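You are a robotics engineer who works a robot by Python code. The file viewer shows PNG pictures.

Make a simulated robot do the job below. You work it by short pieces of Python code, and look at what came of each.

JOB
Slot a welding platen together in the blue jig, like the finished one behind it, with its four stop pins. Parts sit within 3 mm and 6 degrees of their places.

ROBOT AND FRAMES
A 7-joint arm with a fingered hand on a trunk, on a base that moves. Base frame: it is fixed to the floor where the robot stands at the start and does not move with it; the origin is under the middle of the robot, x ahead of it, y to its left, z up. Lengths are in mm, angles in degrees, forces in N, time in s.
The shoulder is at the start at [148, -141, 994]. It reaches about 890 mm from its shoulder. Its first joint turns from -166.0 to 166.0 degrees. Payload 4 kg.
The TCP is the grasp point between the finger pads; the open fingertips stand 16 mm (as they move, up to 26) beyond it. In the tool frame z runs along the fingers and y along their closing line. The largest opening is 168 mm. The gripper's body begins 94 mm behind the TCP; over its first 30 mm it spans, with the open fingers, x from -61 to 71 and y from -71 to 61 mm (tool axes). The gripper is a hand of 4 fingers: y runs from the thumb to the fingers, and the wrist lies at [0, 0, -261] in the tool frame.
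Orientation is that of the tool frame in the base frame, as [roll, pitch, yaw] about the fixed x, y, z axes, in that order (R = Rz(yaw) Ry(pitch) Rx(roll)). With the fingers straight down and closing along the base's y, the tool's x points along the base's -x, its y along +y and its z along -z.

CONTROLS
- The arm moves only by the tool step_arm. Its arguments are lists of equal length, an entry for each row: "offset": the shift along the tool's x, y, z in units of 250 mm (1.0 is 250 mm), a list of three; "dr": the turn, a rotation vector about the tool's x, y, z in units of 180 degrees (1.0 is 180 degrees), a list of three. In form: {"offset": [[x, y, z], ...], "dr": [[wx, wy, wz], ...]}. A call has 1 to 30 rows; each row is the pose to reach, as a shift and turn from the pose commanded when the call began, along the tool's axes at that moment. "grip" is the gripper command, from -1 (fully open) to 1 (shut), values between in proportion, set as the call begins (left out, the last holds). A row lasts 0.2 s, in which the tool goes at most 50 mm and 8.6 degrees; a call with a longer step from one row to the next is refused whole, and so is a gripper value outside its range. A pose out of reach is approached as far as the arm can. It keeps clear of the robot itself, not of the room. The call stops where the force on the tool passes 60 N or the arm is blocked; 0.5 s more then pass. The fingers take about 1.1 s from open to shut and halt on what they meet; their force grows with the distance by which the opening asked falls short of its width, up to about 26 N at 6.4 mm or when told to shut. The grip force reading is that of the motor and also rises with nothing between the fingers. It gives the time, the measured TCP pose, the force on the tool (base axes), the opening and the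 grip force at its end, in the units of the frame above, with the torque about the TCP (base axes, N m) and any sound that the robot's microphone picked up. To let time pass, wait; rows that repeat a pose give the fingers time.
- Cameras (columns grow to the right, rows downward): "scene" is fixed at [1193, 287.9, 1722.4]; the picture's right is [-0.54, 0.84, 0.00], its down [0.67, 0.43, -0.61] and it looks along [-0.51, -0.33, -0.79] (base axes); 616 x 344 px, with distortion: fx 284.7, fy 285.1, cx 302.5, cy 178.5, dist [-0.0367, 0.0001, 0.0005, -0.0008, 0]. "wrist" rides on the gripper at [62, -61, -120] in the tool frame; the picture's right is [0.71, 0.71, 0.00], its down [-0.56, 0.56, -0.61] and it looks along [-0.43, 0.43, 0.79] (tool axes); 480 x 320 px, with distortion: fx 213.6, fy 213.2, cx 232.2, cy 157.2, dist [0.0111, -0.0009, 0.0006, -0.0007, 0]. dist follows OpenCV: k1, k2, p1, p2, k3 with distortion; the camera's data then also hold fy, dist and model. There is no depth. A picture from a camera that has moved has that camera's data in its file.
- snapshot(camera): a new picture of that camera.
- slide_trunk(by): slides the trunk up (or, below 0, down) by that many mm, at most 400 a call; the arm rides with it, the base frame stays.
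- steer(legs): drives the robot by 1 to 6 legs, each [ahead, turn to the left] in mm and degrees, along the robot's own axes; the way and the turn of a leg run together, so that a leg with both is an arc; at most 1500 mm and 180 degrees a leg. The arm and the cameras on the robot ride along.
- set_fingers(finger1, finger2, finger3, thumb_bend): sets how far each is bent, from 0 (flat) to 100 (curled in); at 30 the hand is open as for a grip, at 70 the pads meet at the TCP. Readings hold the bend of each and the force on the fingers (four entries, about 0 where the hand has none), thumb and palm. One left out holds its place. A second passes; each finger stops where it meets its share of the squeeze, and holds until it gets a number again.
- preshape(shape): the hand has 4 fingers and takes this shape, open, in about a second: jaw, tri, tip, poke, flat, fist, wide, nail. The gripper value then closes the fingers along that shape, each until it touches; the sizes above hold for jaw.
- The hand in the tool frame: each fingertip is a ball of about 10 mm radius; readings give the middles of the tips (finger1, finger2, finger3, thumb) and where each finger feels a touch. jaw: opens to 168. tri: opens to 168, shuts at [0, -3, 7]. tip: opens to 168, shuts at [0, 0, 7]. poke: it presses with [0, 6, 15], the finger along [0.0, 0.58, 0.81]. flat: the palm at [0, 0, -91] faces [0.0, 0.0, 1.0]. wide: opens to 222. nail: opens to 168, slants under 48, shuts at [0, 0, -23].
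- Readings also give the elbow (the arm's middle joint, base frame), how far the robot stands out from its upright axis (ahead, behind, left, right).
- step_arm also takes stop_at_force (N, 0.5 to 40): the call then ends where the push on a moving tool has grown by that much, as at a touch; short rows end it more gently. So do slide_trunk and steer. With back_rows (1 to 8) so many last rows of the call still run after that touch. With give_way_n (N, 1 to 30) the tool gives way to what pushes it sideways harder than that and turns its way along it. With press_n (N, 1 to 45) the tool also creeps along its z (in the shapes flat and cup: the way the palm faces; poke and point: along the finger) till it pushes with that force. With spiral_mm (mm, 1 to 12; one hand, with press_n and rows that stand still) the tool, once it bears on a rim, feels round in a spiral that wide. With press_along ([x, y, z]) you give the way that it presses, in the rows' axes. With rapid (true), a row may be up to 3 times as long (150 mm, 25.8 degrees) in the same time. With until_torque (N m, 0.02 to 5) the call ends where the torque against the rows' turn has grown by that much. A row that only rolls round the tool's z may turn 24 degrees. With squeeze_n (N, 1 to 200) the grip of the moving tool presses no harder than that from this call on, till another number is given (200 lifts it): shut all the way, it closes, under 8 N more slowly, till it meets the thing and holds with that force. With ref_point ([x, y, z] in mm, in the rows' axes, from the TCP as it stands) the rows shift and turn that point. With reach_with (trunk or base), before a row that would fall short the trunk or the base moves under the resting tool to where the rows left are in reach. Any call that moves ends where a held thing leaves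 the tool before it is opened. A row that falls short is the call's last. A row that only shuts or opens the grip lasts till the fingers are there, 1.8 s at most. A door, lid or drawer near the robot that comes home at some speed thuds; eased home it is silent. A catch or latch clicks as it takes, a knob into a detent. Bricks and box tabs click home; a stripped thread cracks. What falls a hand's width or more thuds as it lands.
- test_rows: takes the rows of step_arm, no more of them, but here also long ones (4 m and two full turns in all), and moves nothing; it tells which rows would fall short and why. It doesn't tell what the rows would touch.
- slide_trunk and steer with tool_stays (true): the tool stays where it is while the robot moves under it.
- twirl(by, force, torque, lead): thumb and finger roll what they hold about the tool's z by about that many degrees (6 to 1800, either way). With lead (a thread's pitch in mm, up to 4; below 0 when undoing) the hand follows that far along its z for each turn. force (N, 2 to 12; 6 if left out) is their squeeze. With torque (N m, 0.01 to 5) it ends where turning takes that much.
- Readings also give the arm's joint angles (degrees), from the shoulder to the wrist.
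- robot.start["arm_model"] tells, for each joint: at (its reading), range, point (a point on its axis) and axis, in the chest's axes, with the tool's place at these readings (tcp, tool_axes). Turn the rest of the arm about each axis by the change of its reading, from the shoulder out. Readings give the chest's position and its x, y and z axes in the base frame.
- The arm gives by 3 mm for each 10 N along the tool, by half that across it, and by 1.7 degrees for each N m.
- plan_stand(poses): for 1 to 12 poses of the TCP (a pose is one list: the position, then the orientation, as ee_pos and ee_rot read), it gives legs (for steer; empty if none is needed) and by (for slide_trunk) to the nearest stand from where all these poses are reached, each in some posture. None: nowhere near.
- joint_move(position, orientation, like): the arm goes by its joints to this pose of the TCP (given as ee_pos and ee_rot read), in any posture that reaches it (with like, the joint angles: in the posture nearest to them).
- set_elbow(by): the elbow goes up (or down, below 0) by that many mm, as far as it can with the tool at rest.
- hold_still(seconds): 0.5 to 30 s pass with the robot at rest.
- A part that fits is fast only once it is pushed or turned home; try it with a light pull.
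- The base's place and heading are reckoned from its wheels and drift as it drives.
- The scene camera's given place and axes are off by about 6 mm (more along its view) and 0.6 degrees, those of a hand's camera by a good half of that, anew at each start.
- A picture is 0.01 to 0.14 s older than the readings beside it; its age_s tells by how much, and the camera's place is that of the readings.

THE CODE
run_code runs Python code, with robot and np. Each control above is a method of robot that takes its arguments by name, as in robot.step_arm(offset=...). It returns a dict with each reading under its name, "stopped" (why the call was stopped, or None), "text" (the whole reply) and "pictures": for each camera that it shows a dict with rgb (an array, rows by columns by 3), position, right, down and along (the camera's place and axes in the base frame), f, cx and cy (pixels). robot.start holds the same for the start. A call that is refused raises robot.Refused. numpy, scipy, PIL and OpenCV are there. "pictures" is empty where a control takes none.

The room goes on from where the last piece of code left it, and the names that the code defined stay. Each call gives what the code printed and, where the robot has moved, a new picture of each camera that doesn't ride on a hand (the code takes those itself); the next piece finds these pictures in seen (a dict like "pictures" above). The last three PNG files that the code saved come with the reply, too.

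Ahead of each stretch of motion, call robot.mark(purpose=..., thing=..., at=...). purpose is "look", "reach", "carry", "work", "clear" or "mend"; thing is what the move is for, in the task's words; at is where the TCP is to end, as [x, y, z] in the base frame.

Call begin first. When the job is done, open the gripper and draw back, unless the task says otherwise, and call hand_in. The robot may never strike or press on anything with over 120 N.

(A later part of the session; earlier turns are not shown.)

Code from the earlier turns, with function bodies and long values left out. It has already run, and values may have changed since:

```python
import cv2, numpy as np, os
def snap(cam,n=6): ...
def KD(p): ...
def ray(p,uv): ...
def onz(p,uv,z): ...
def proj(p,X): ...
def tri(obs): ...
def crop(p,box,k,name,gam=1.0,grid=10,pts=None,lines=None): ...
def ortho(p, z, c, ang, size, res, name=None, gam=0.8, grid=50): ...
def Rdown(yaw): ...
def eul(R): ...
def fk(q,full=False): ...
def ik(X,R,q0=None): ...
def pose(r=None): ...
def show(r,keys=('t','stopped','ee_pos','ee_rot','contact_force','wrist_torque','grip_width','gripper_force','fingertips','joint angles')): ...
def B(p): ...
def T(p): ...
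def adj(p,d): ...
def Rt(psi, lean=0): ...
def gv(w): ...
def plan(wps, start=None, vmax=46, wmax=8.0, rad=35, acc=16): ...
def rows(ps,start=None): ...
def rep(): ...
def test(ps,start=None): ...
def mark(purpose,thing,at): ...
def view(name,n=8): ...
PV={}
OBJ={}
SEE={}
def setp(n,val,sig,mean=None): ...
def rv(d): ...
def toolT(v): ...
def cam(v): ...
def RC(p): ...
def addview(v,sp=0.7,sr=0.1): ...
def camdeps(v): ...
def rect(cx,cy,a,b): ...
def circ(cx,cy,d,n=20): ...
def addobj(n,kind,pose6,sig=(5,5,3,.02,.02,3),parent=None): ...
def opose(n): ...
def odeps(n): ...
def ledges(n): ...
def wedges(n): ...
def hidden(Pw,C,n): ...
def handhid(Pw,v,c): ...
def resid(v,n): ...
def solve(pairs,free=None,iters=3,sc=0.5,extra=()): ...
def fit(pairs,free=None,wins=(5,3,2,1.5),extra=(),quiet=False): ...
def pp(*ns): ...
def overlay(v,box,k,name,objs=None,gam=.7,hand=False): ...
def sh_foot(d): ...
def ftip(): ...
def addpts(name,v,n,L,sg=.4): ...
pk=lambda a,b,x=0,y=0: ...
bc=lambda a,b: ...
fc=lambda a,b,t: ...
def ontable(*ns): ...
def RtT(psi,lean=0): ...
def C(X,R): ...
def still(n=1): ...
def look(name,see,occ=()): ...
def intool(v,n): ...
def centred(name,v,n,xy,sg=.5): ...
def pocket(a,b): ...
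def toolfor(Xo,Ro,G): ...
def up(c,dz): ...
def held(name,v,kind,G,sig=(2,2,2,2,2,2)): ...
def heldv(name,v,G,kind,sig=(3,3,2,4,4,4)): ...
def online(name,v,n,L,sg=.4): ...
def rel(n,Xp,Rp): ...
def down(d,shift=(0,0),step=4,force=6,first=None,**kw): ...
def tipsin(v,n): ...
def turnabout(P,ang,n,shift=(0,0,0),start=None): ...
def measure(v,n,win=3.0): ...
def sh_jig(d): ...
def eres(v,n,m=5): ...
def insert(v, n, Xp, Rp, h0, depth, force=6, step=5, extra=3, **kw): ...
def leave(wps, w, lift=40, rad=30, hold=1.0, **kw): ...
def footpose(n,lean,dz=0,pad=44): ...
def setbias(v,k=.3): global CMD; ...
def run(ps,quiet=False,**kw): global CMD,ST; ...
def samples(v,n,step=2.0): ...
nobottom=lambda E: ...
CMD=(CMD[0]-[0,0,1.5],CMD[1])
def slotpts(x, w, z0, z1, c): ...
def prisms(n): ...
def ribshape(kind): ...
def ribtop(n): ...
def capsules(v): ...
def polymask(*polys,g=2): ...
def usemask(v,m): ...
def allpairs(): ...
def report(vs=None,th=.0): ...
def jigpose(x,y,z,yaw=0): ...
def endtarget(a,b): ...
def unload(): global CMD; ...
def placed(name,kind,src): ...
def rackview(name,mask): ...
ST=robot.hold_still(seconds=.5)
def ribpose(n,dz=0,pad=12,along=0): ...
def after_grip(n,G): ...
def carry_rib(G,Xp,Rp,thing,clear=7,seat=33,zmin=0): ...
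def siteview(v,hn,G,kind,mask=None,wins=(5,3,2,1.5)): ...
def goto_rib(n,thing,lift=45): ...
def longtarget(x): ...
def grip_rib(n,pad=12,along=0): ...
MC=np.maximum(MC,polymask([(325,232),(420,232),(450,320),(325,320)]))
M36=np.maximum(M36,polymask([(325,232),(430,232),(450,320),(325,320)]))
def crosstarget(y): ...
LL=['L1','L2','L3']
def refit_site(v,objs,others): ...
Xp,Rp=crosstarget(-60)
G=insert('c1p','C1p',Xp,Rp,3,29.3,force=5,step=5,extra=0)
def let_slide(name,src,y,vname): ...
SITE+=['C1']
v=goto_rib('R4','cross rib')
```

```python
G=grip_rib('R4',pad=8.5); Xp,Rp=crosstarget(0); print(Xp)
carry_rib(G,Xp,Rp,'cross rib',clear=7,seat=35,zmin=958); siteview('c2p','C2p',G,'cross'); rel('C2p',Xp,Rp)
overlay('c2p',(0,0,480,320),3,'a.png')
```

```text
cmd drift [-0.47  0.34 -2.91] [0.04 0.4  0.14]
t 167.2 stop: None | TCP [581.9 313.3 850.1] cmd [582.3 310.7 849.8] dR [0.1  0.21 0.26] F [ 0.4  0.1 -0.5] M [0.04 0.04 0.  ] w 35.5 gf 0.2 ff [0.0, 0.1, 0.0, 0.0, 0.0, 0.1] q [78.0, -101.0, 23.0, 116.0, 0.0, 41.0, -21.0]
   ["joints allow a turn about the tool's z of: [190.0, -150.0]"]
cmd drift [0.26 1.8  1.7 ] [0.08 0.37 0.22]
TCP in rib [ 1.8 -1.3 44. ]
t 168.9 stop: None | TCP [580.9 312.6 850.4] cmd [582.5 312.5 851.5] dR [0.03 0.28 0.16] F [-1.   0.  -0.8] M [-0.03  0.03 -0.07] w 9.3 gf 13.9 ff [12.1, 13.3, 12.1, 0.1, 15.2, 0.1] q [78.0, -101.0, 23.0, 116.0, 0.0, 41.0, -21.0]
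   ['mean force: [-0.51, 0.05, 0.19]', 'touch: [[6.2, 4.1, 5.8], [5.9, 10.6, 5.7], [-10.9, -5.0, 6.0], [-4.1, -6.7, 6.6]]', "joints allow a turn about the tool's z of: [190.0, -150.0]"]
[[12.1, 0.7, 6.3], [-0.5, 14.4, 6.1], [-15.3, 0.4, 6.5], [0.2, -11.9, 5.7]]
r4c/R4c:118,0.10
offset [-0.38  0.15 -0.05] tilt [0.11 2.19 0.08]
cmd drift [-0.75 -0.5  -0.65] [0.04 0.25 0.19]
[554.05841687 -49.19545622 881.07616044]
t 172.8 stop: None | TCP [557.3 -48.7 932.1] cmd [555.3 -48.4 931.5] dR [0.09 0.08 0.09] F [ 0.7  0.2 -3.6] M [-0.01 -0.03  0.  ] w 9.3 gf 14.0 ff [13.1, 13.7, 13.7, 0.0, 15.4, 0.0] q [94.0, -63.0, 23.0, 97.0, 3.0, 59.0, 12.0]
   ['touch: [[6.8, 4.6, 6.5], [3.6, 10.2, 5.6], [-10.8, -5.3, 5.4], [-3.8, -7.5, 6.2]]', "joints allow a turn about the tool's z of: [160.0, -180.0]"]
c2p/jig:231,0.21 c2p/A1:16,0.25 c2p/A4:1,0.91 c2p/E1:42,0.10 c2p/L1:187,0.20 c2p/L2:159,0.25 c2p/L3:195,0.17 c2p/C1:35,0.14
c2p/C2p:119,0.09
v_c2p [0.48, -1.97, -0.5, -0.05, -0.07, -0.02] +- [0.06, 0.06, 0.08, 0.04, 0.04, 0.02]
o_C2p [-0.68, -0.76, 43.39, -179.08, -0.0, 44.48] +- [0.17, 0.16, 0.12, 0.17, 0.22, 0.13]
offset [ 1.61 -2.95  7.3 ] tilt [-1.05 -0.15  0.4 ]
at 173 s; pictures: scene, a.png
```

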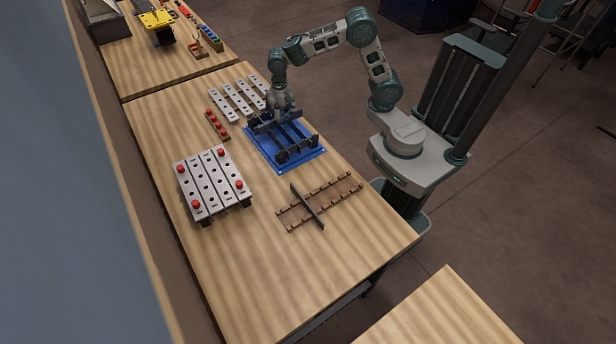

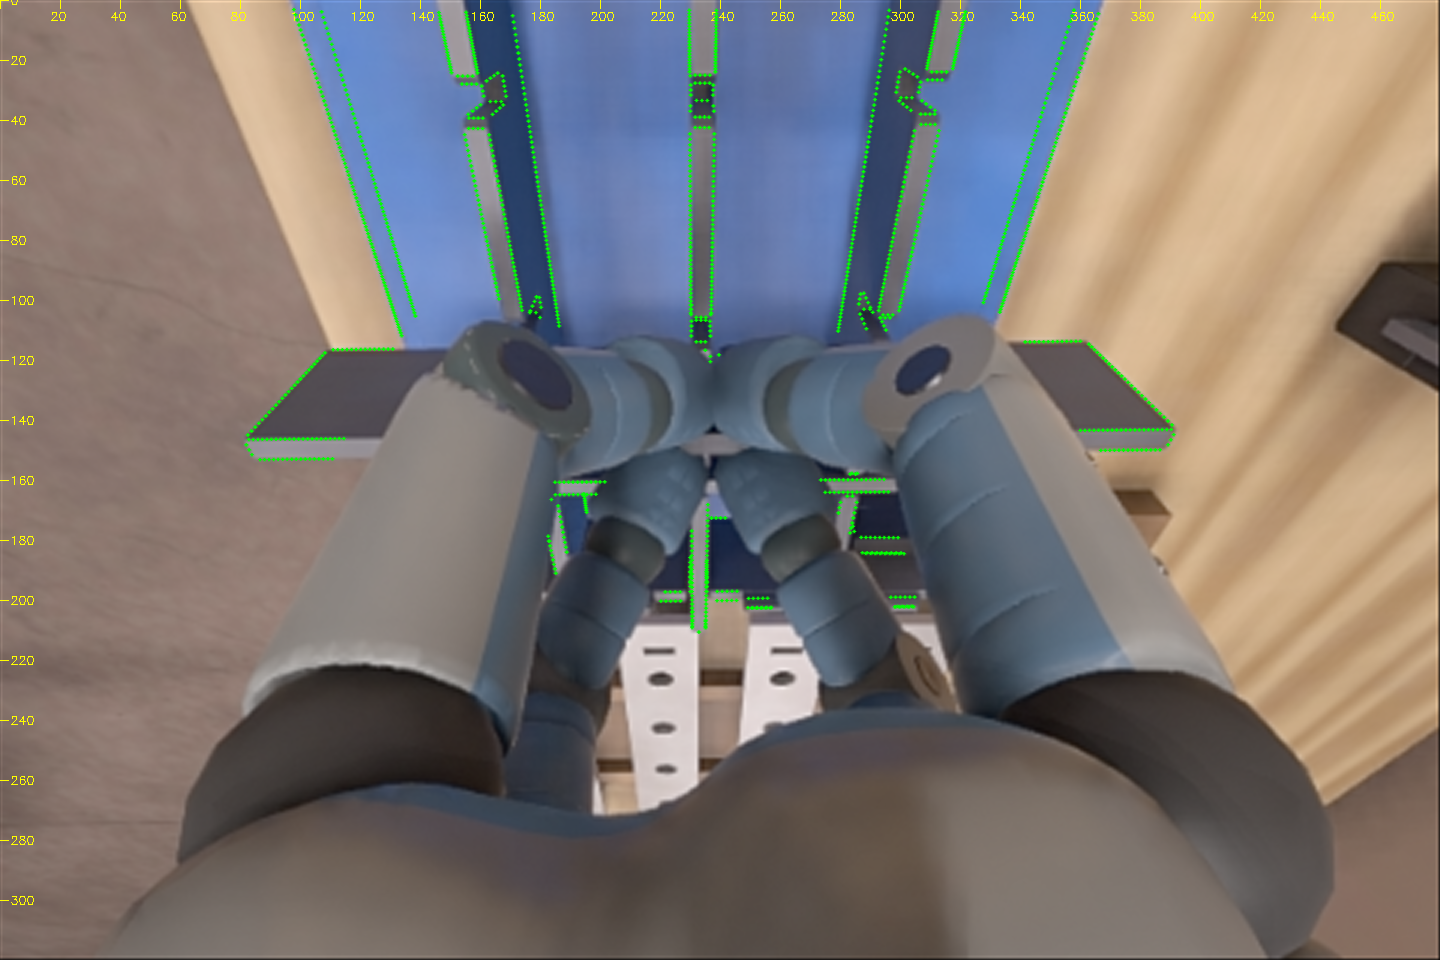

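```python
G=insert('c2p','C2p',Xp,Rp,3,29.3,force=5,step=5,extra=0); siteview('c2s','C2s',G,'cross'); rel('C2s',Xp-[0,0,44],Rp)
overlay('c2s',(0,0,480,320),3,'a.png')
```

```text
cmd drift [ 1.27 -2.27  0.3 ] [ 0.03 -0.01  0.06]
t 175.3 stop: None | TCP [556.6 -47.3 895.9] cmd [555.1 -48.6 895.2] dR [ 0.24  0.14 -0.04] F [-0.2 -0.4 -4.6] M [-0.01 -0.04  0.  ] w 9.1 gf 13.8 ff [13.7, 14.0, 14.6, 0.1, 15.8, 0.0] q [94.0, -63.0, 26.0, 99.0, 1.0, 54.0, 13.0]
   ['touch: [[7.6, 3.8, 6.0], [3.9, 9.8, 6.1], [-11.3, -5.3, 4.4], [-4.4, -7.6, 5.7]]', "joints allow a turn about the tool's z of: [160.0, -180.0]"]
seat expected at TCP z 895.2
c2s/jig:233,0.19 c2s/A1:2,0.36 c2s/E1:51,0.26 c2s/L1:202,0.17 c2s/L2:200,0.27 c2s/L3:175,0.20 c2s/C1:61,0.19
c2s/C2s:116,0.05
v_c2s [-0.12, -2.02, 0.16, -0.1, 0.02, -0.03] +- [0.03, 0.03, 0.05, 0.03, 0.03, 0.02]
o_C2s [-1.35, -0.73, 43.48, -179.78, -0.34, 44.39] +- [0.22, 0.2, 0.12, 0.17, 0.27, 0.17]
offset [-0.31 -0.35 14.65] tilt [-0.61  0.43 -0.  ]
at 175 s; pictures: scene, a.png
```

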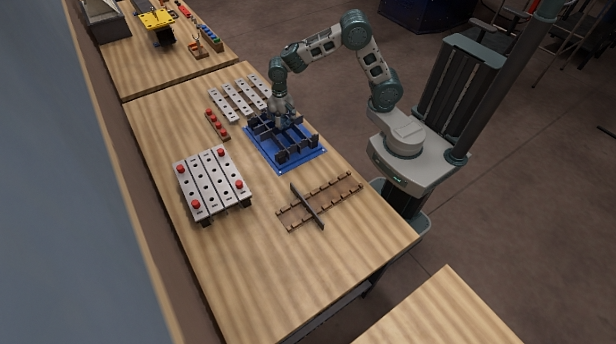

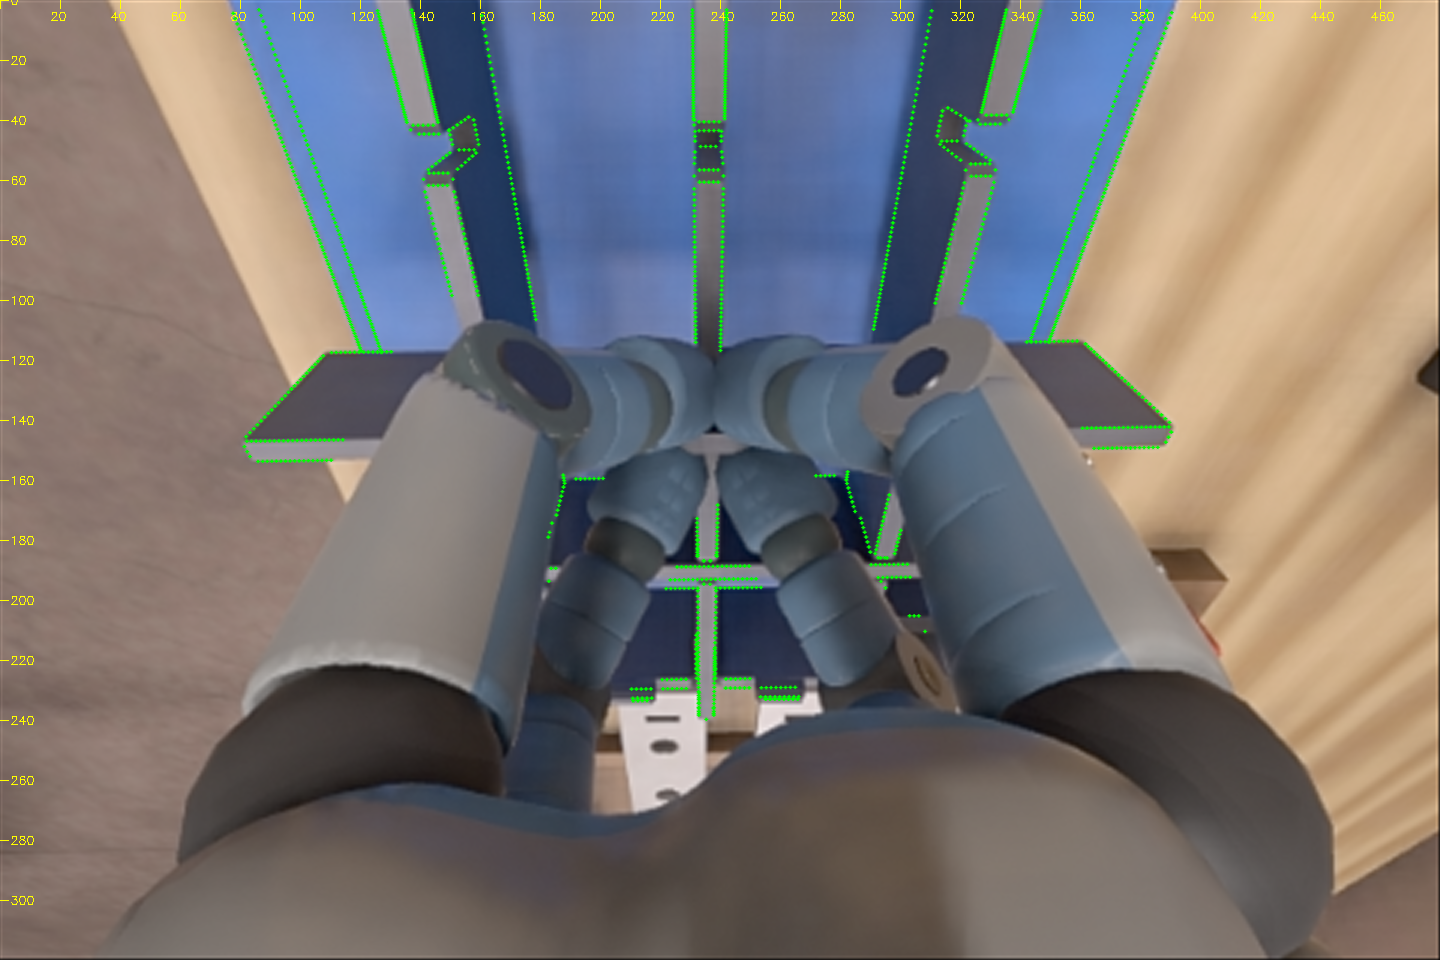

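```python
let_slide('C2','C2s',0,'c2r')
```

```text
t 176.2 stop: None | TCP [556.1 -47.2 896.4] cmd [555.1 -48.6 895.2] dR [ 0.24  0.14 -0.04] F [ 0.1 -0.6  0.6] M [-0.02 -0.01 -0.04] w 22.5 gf 0.0 ff [0.0, 0.1, 0.0, 0.0, 0.1, 0.1] q [94.0, -63.0, 26.0, 99.0, 1.0, 54.0, 13.0]
   ['mean force: [-0.05, -0.36, -1.76]', "joints allow a turn about the tool's z of: [160.0, -180.0]"]
[[19.4, -0.5, 5.5], [-0.3, 19.7, 6.0], [-20.4, -0.1, 5.6], [-0.3, -19.8, 7.3]]
C2 [-0.27 -0.31 30.76 -0.59  0.43  0.23]
c2r/C2:10,0.06
o_C2 [-0.23, 0.09, 13.73, -0.0, -0.31, 0.17] +- [0.22, 0.48, 1.04, 0.7, 0.84, 0.28]
at 176 s; pictures: scene, a.png
```

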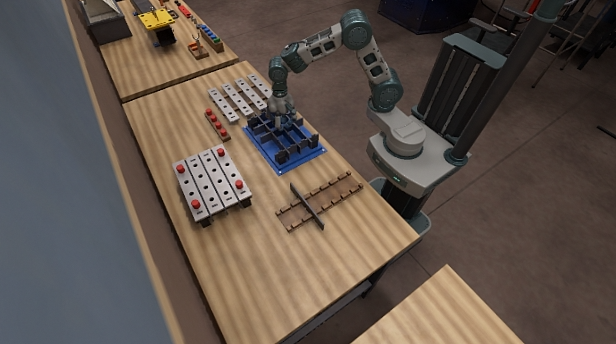

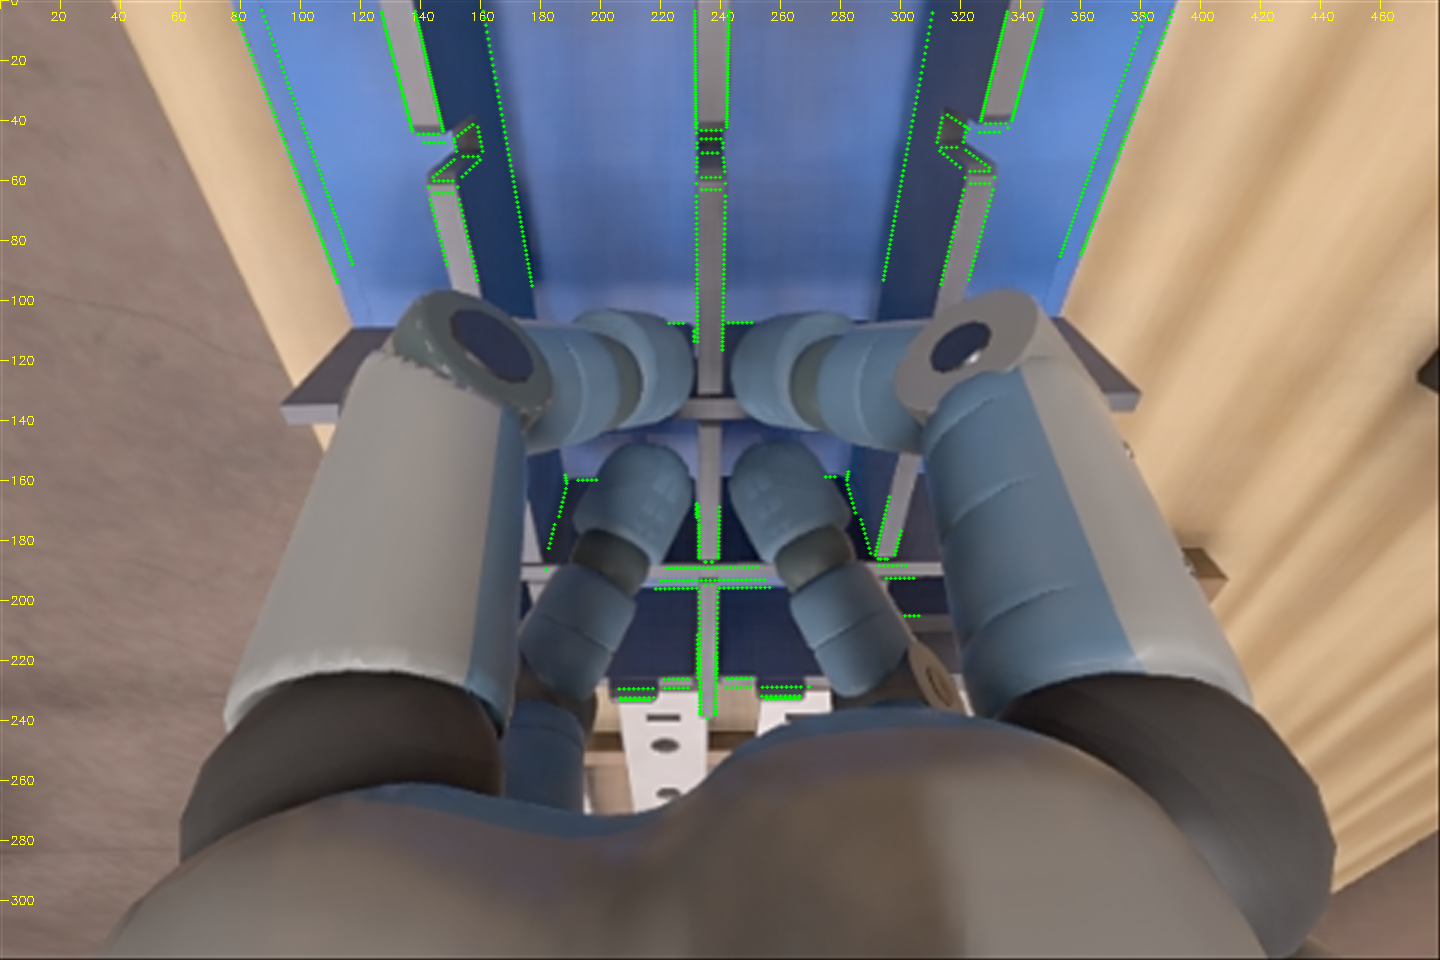

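```python
PV['o_C2'][2:5]=[16.4,0,0]
PV['v_c2r']=PV['v_c2s'].copy()
# carry the view from c2s: the hand has not moved
print(toolT('c2s')[0],toolT('c2r')[0])
PV['v_c2r'][:3]+=toolT('c2s')[0]-toolT('c2r')[0]
print(toolT('c2r')[0])
M22=polymask([[(60,320),(60,262),(76,232),(128,108),(146,94),(165,98),(180,108),(200,100),(222,104),(233,118),(232,140),(231,170),(214,222),(204,236),(198,270),(225,262),(258,238),(270,232),(262,195),(241,165),(242,122),(256,103),(285,101),(300,106),(330,93),(348,104),(420,232),(446,280),(446,320)]])
usemask('c2r',M22)
fit([('c2r',n) for n in['jig']+SITE],free=['v_c2r'],wins=(3,2,1.5));fit([('c2r','C2')],free=['o_C2'],wins=(4,3,2,1.5));pp('o_C2','v_c2r')
overlay('c2r',(0,0,480,320),3,'a.png')
```

```text
[555.2871599  -48.49521881 895.18973834] [554.79593488 -48.41577425 895.71605778]
[555.2871599  -48.49521881 895.18973834]
c2r/jig:218,0.19 c2r/E1:49,0.14 c2r/L1:152,0.19 c2r/L2:198,0.20 c2r/L3:167,0.18 c2r/C1:26,0.08
c2r/C2:76,0.08
o_C2 [-0.03, 0.02, 16.24, -0.2, -0.08, 0.45] +- [0.18, 0.12, 0.14, 0.21, 0.22, 0.12]
v_c2r [-0.06, -2.03, 0.21, -0.14, 0.02, -0.03] +- [0.03, 0.03, 0.05, 0.04, 0.03, 0.02]
at 176 s; pictures: a.png
```

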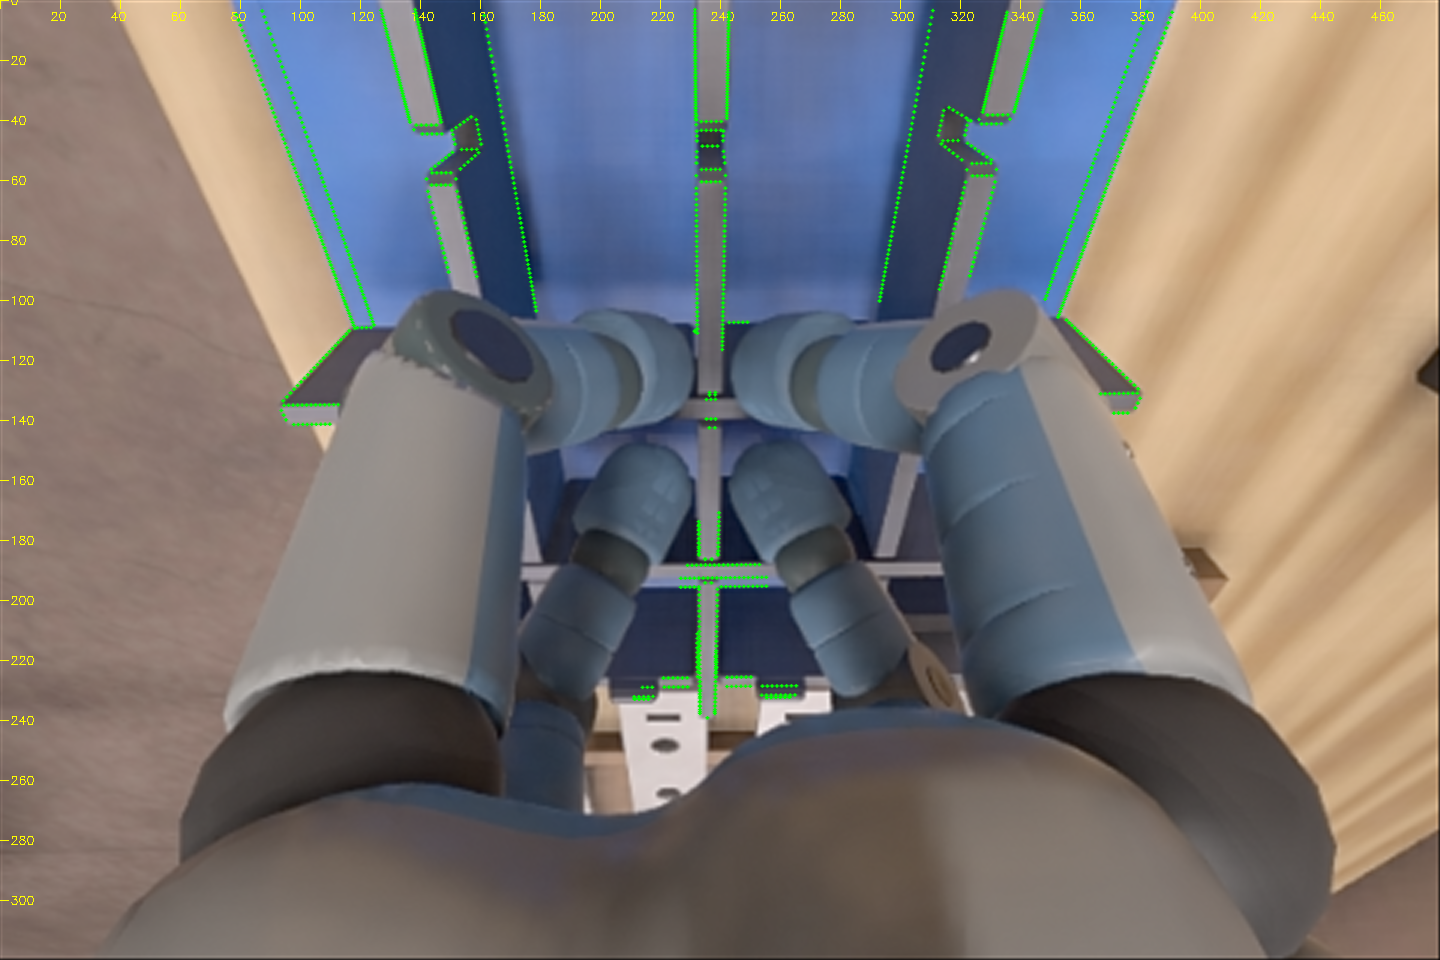

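```python
SITE+=['C2']; setbias('c2r')
v=goto_rib('R6','cross rib')
overlay(v,(0,0,480,320),3,'a.png')
```

```text
cmd drift [-0.21  0.13  0.6 ] [ 0.07  0.08 -0.05]
t 180.6 stop: None | TCP [671.1 313.9 879.2] cmd [672.3 310.7 880.1] dR [-0.02  0.13 -0.32] F [ 0.1 -0.5  0. ] M [-0.01 -0.    0.  ] w 35.6 gf 0.1 ff [0.0, 0.0, 0.0, 0.0, 0.0, 0.0] q [68.0, -87.0, 29.0, 99.0, 0.0, 53.0, -26.0]
   ["joints allow a turn about the tool's z of: [190.0, -140.0]"]
r6h/R6:39,0.23
v_r6h [0.16, -0.05, 0.29, 0.0, 0.03, -0.0] +- [0.58, 0.64, 0.64, 0.1, 0.1, 0.1]
o_R6 [670.86, 310.6, 807.48, -0.21, 0.0, 90.16] +- [0.62, 0.66, 0.2, 0.19, 0.1, 0.27]
in tool [-1.9 -2.2 71.2]
at 181 s; pictures: scene, a.png
```

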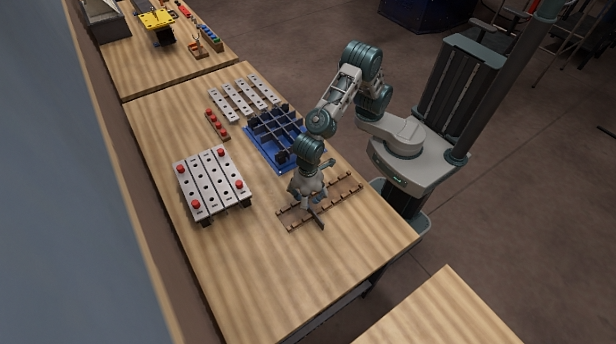

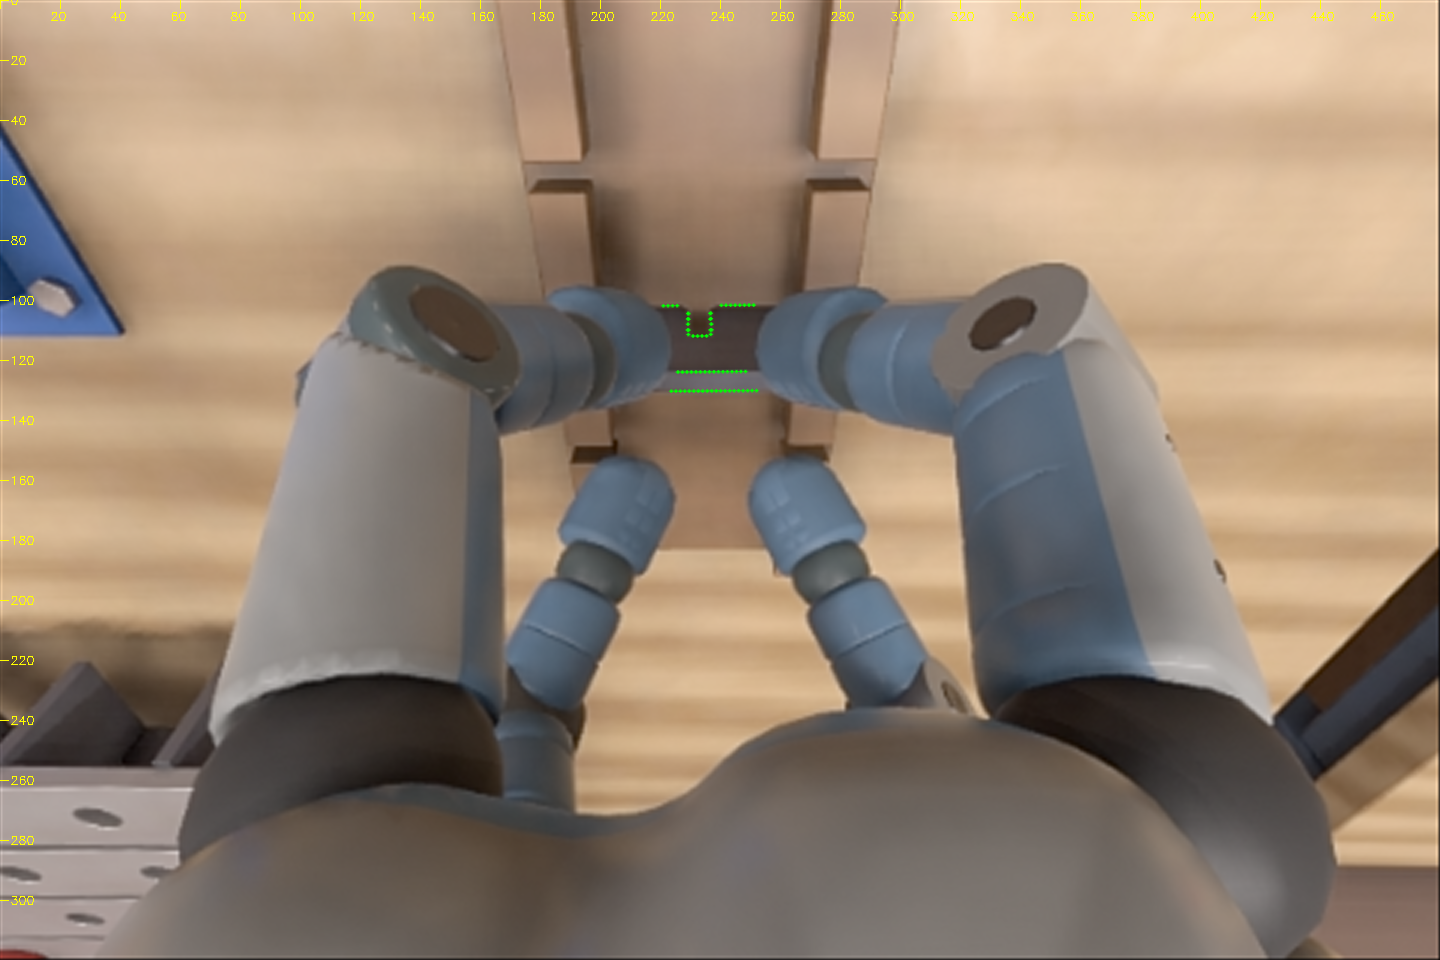

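```python
G=grip_rib('R6',pad=8.5); Xp,Rp=crosstarget(60); print(Xp)
carry_rib(G,Xp,Rp,'cross rib',clear=7,seat=35,zmin=958); siteview('c3p','C3p',G,'cross'); rel('C3p',Xp,Rp)
overlay('c3p',(0,0,480,320),3,'a.png')
```

```text
cmd drift [-1.06  2.8  -1.43] [ 0.04  0.12 -0.26]
t 181.6 stop: None | TCP [672.9 311.6 850.9] cmd [671.7 310.6 849.8] dR [0.03 0.09 0.06] F [-0.6 -0.1 -0.5] M [-0.01 -0.01  0.  ] w 35.6 gf 0.0 ff [0.1, 0.0, 0.0, 0.0, 0.1, 0.0] q [68.0, -86.0, 32.0, 100.0, 0.0, 48.0, -26.0]
   ["joints allow a turn about the tool's z of: [200.0, -140.0]"]
cmd drift [0.61 0.55 1.27] [0.   0.14 0.07]
TCP in rib [ 0.5 -1.6 43.5]
t 183.7 stop: None | TCP [672.8 311.2 850.4] cmd [672.3 311.2 851. ] dR [0.03 0.09 0.06] F [ 0.4 -1.8  0.5] M [-0.03  0.01 -0.03] w 10.8 gf 13.8 ff [12.2, 11.9, 14.5, 0.0, 15.5, 0.1] q [68.0, -86.0, 32.0, 100.0, 0.0, 48.0, -26.0]
   ['mean force: [-0.27, -0.3, 0.04]', 'touch: [[6.3, 4.1, 5.9], [5.2, 10.0, 4.9], [-9.9, -5.4, 6.2], [-3.7, -7.7, 6.6]]', "joints allow a turn about the tool's z of: [200.0, -140.0]"]
[[11.9, 0.6, 5.2], [-0.2, 15.5, 5.7], [-15.3, 0.0, 5.7], [0.3, -10.9, 6.2]]
r6c/R6c:119,0.08
offset [ 1.1   0.19 -0.18] tilt [ 0.02  2.35 -0.11]
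cmd drift [ 0.78 -0.31 -0.68] [-0.02  0.09  0.07]
[554.08175867  10.8044663  881.12158695]
t 187.6 stop: None | TCP [554.1  11.8 933.3] cmd [554.1  11.3 931.2] dR [ 0.21 -0.07  0.32] F [ 1.1  0.8 -4.1] M [ 0.02 -0.    0.04] w 10.3 gf 13.8 ff [12.8, 12.2, 14.6, 0.0, 14.7, 0.0] q [95.0, -71.0, 17.0, 105.0, 3.0, 57.0, 19.0]
   ['touch: [[7.3, 4.5, 6.1], [5.3, 10.5, 5.3], [-9.8, -4.5, 6.1], [-4.1, -7.5, 6.0]]', "joints allow a turn about the tool's z of: [150.0, -190.0]"]
c3p/jig:106,0.22 c3p/A2:99,0.28 c3p/A3:98,0.24 c3p/E1:25,0.15 c3p/E2:353,0.20 c3p/L1:168,0.19 c3p/L2:158,0.27 c3p/L3:163,0.27 c3p/C1:58,0.17 c3p/C2:36,0.19
c3p/C3p:120,0.09
v_c3p [0.17, -1.2, 0.21, -0.05, -0.01, -0.09] +- [0.06, 0.04, 0.06, 0.03, 0.04, 0.01]
o_C3p [0.82, -0.13, 43.14, -178.59, 0.93, 45.33] +- [0.21, 0.21, 0.12, 0.17, 0.27, 0.17]
offset [ 0.54 -1.39  8.38] tilt [-0.64 -1.03  0.24]
at 188 s; pictures: scene, a.png
```

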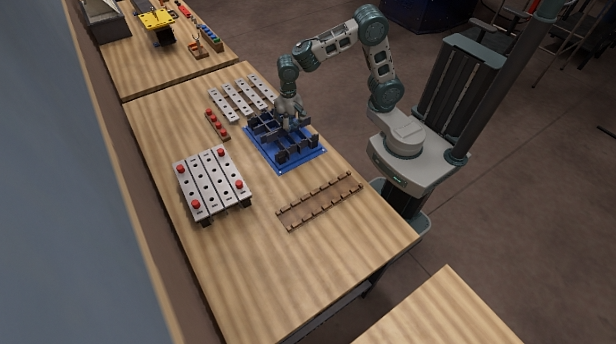

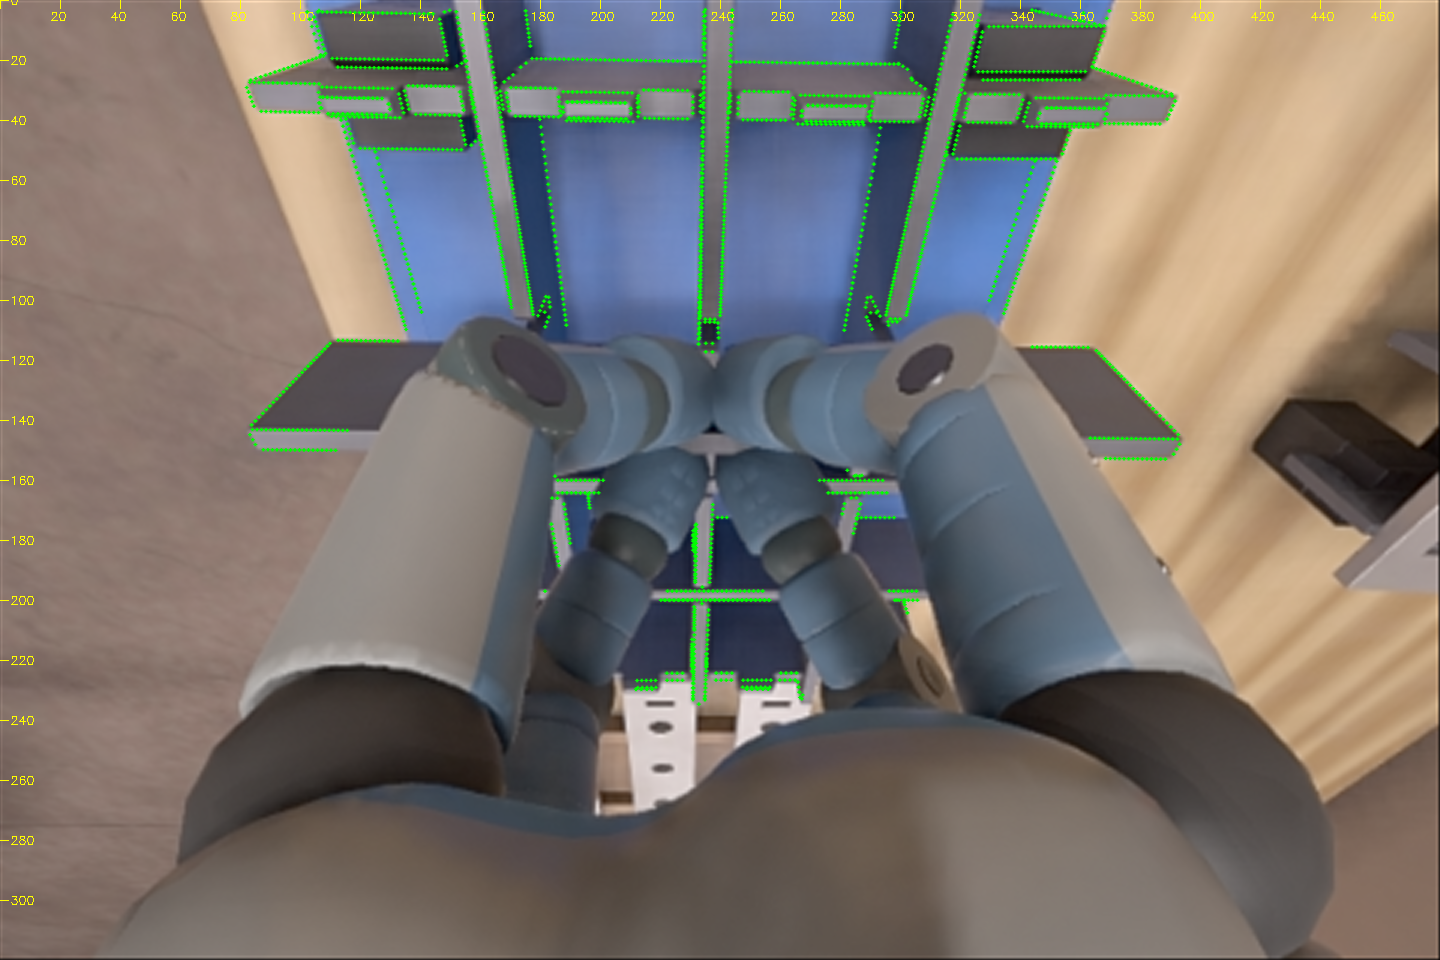

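```python
G=insert('c3p','C3p',Xp,Rp,3,29.3,force=5,step=5,extra=0); siteview('c3s','C3s',G,'cross'); rel('C3s',Xp-[0,0,44],Rp)
overlay('c3s',(0,0,480,320),3,'a.png')
```

```text
cmd drift [-0.09 -1.    1.45] [ 0.06 -0.09  0.24]
t 190.1 stop: None | TCP [555.5  12.7 895.9] cmd [554.3  11.2 895. ] dR [ 0.1  -0.22  0.05] F [-0.1  1.6 -3.5] M [ 0.   -0.01  0.04] w 10.3 gf 14.1 ff [14.1, 11.5, 16.1, 0.0, 15.7, 0.1] q [94.0, -70.0, 21.0, 107.0, 2.0, 52.0, 20.0]
   ['touch: [[7.9, 4.3, 6.0], [4.9, 10.4, 4.6], [-9.7, -4.3, 5.6], [-3.7, -8.5, 6.0]]', "joints allow a turn about the tool's z of: [150.0, -190.0]"]
seat expected at TCP z 895.0
c3s/jig:108,0.20 c3s/A2:126,0.26 c3s/A3:125,0.35 c3s/E1:9,0.22 c3s/E2:460,0.19 c3s/L1:150,0.13 c3s/L2:181,0.25 c3s/L3:127,0.32 c3s/C1:76,0.11 c3s/C2:62,0.15
c3s/C3s:118,0.06
v_c3s [-0.03, -1.02, -0.35, -0.02, 0.03, -0.06] +- [0.03, 0.02, 0.04, 0.02, 0.03, 0.01]
o_C3s [0.84, -0.3, 43.21, -178.44, 0.49, 45.06] +- [0.21, 0.2, 0.12, 0.17, 0.26, 0.16]
offset [-0.12 -0.32 14.33] tilt [0.21 0.37 0.12]
at 190 s; pictures: scene, a.png
```

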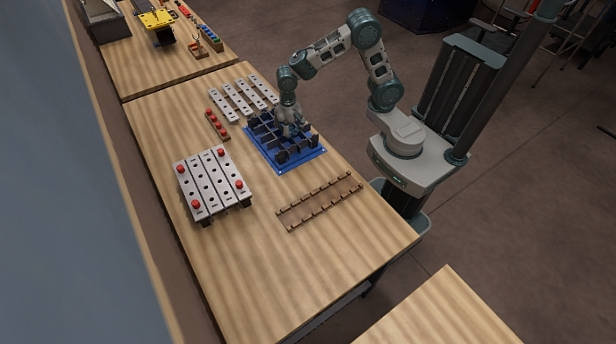

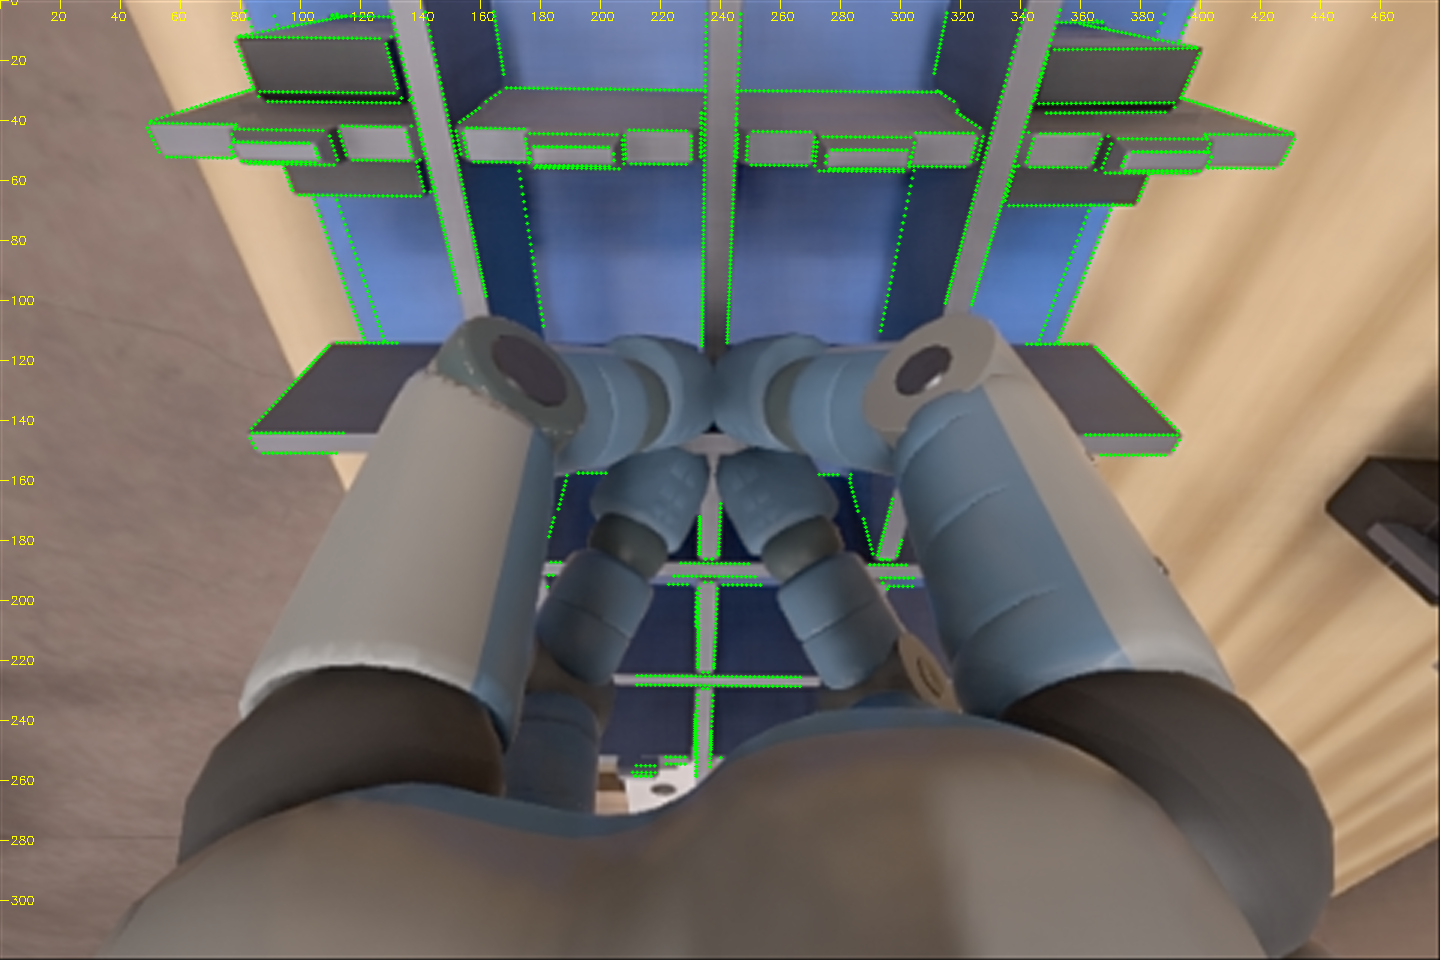

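```python
def let_slide(name,src,y,vname,vprev):
    mark('clear','cross rib',CMD[0])
    run(still(),grip=gv(22));print(ST['fingertips'])
    placed(name,'cross',src);PV['o_'+name][2:5]=[16.4,0,0];PV['o_'+name][1]=y;setp('o_'+name,PV['o_'+name],(.5,.5,4,.7,1,.3))
    look(vname,['jig',name]+SITE);usemask(vname,M22)
    PV['v_'+vname]=PV['v_'+vprev].copy();PV['v_'+vname][:3]+=toolT(vprev)[0]-toolT(vname)[0]
    fit([(vname,n) for n in['jig']+SITE],free=['v_'+vname],wins=(3,2,1.5));fit([(vname,name)],free=['o_'+name],wins=(4,3,2,1.5));pp('o_'+name)
    overlay(vname,(0,0,480,320),3,'a.png')
let_slide('C3','C3s',60,'c3r','c3s')
```

```text
t 192.1 stop: None | TCP [555.4  11.6 893.5] cmd [554.3  11.2 895. ] dR [ 0.1  -0.22 -0.05] F [ 0.2 -0.2 -0.3] M [ 0.03 -0.03 -0.01] w 20.5 gf 0.0 ff [0.0, 0.0, 0.1, 0.0, 0.1, 0.0] q [94.0, -70.0, 22.0, 107.0, 2.0, 52.0, 20.0]
   ['mean force: [0.03, 0.22, -0.8]', "joints allow a turn about the tool's z of: [150.0, -190.0]"]
[[20.1, 0.0, 7.0], [0.3, 20.1, 7.1], [-22.3, -0.4, 7.1], [-0.7, -20.3, 7.4]]
C3 [1.000e-02 5.972e+01 3.051e+01 2.300e-01 3.600e-01 3.600e-01]
c3r/jig:95,0.16 c3r/A2:127,0.28 c3r/A3:128,0.38 c3r/E1:9,0.25 c3r/E2:476,0.25 c3r/L1:112,0.13 c3r/L2:175,0.25 c3r/L3:111,0.29 c3r/C1:67,0.22 c3r/C2:28,0.08
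c3r/C3:85,0.10
o_C3 [-0.13, 60.09, 16.16, -0.11, -0.33, 0.52] +- [0.15, 0.1, 0.15, 0.18, 0.18, 0.1]
at 192 s; pictures: scene, a.png
```

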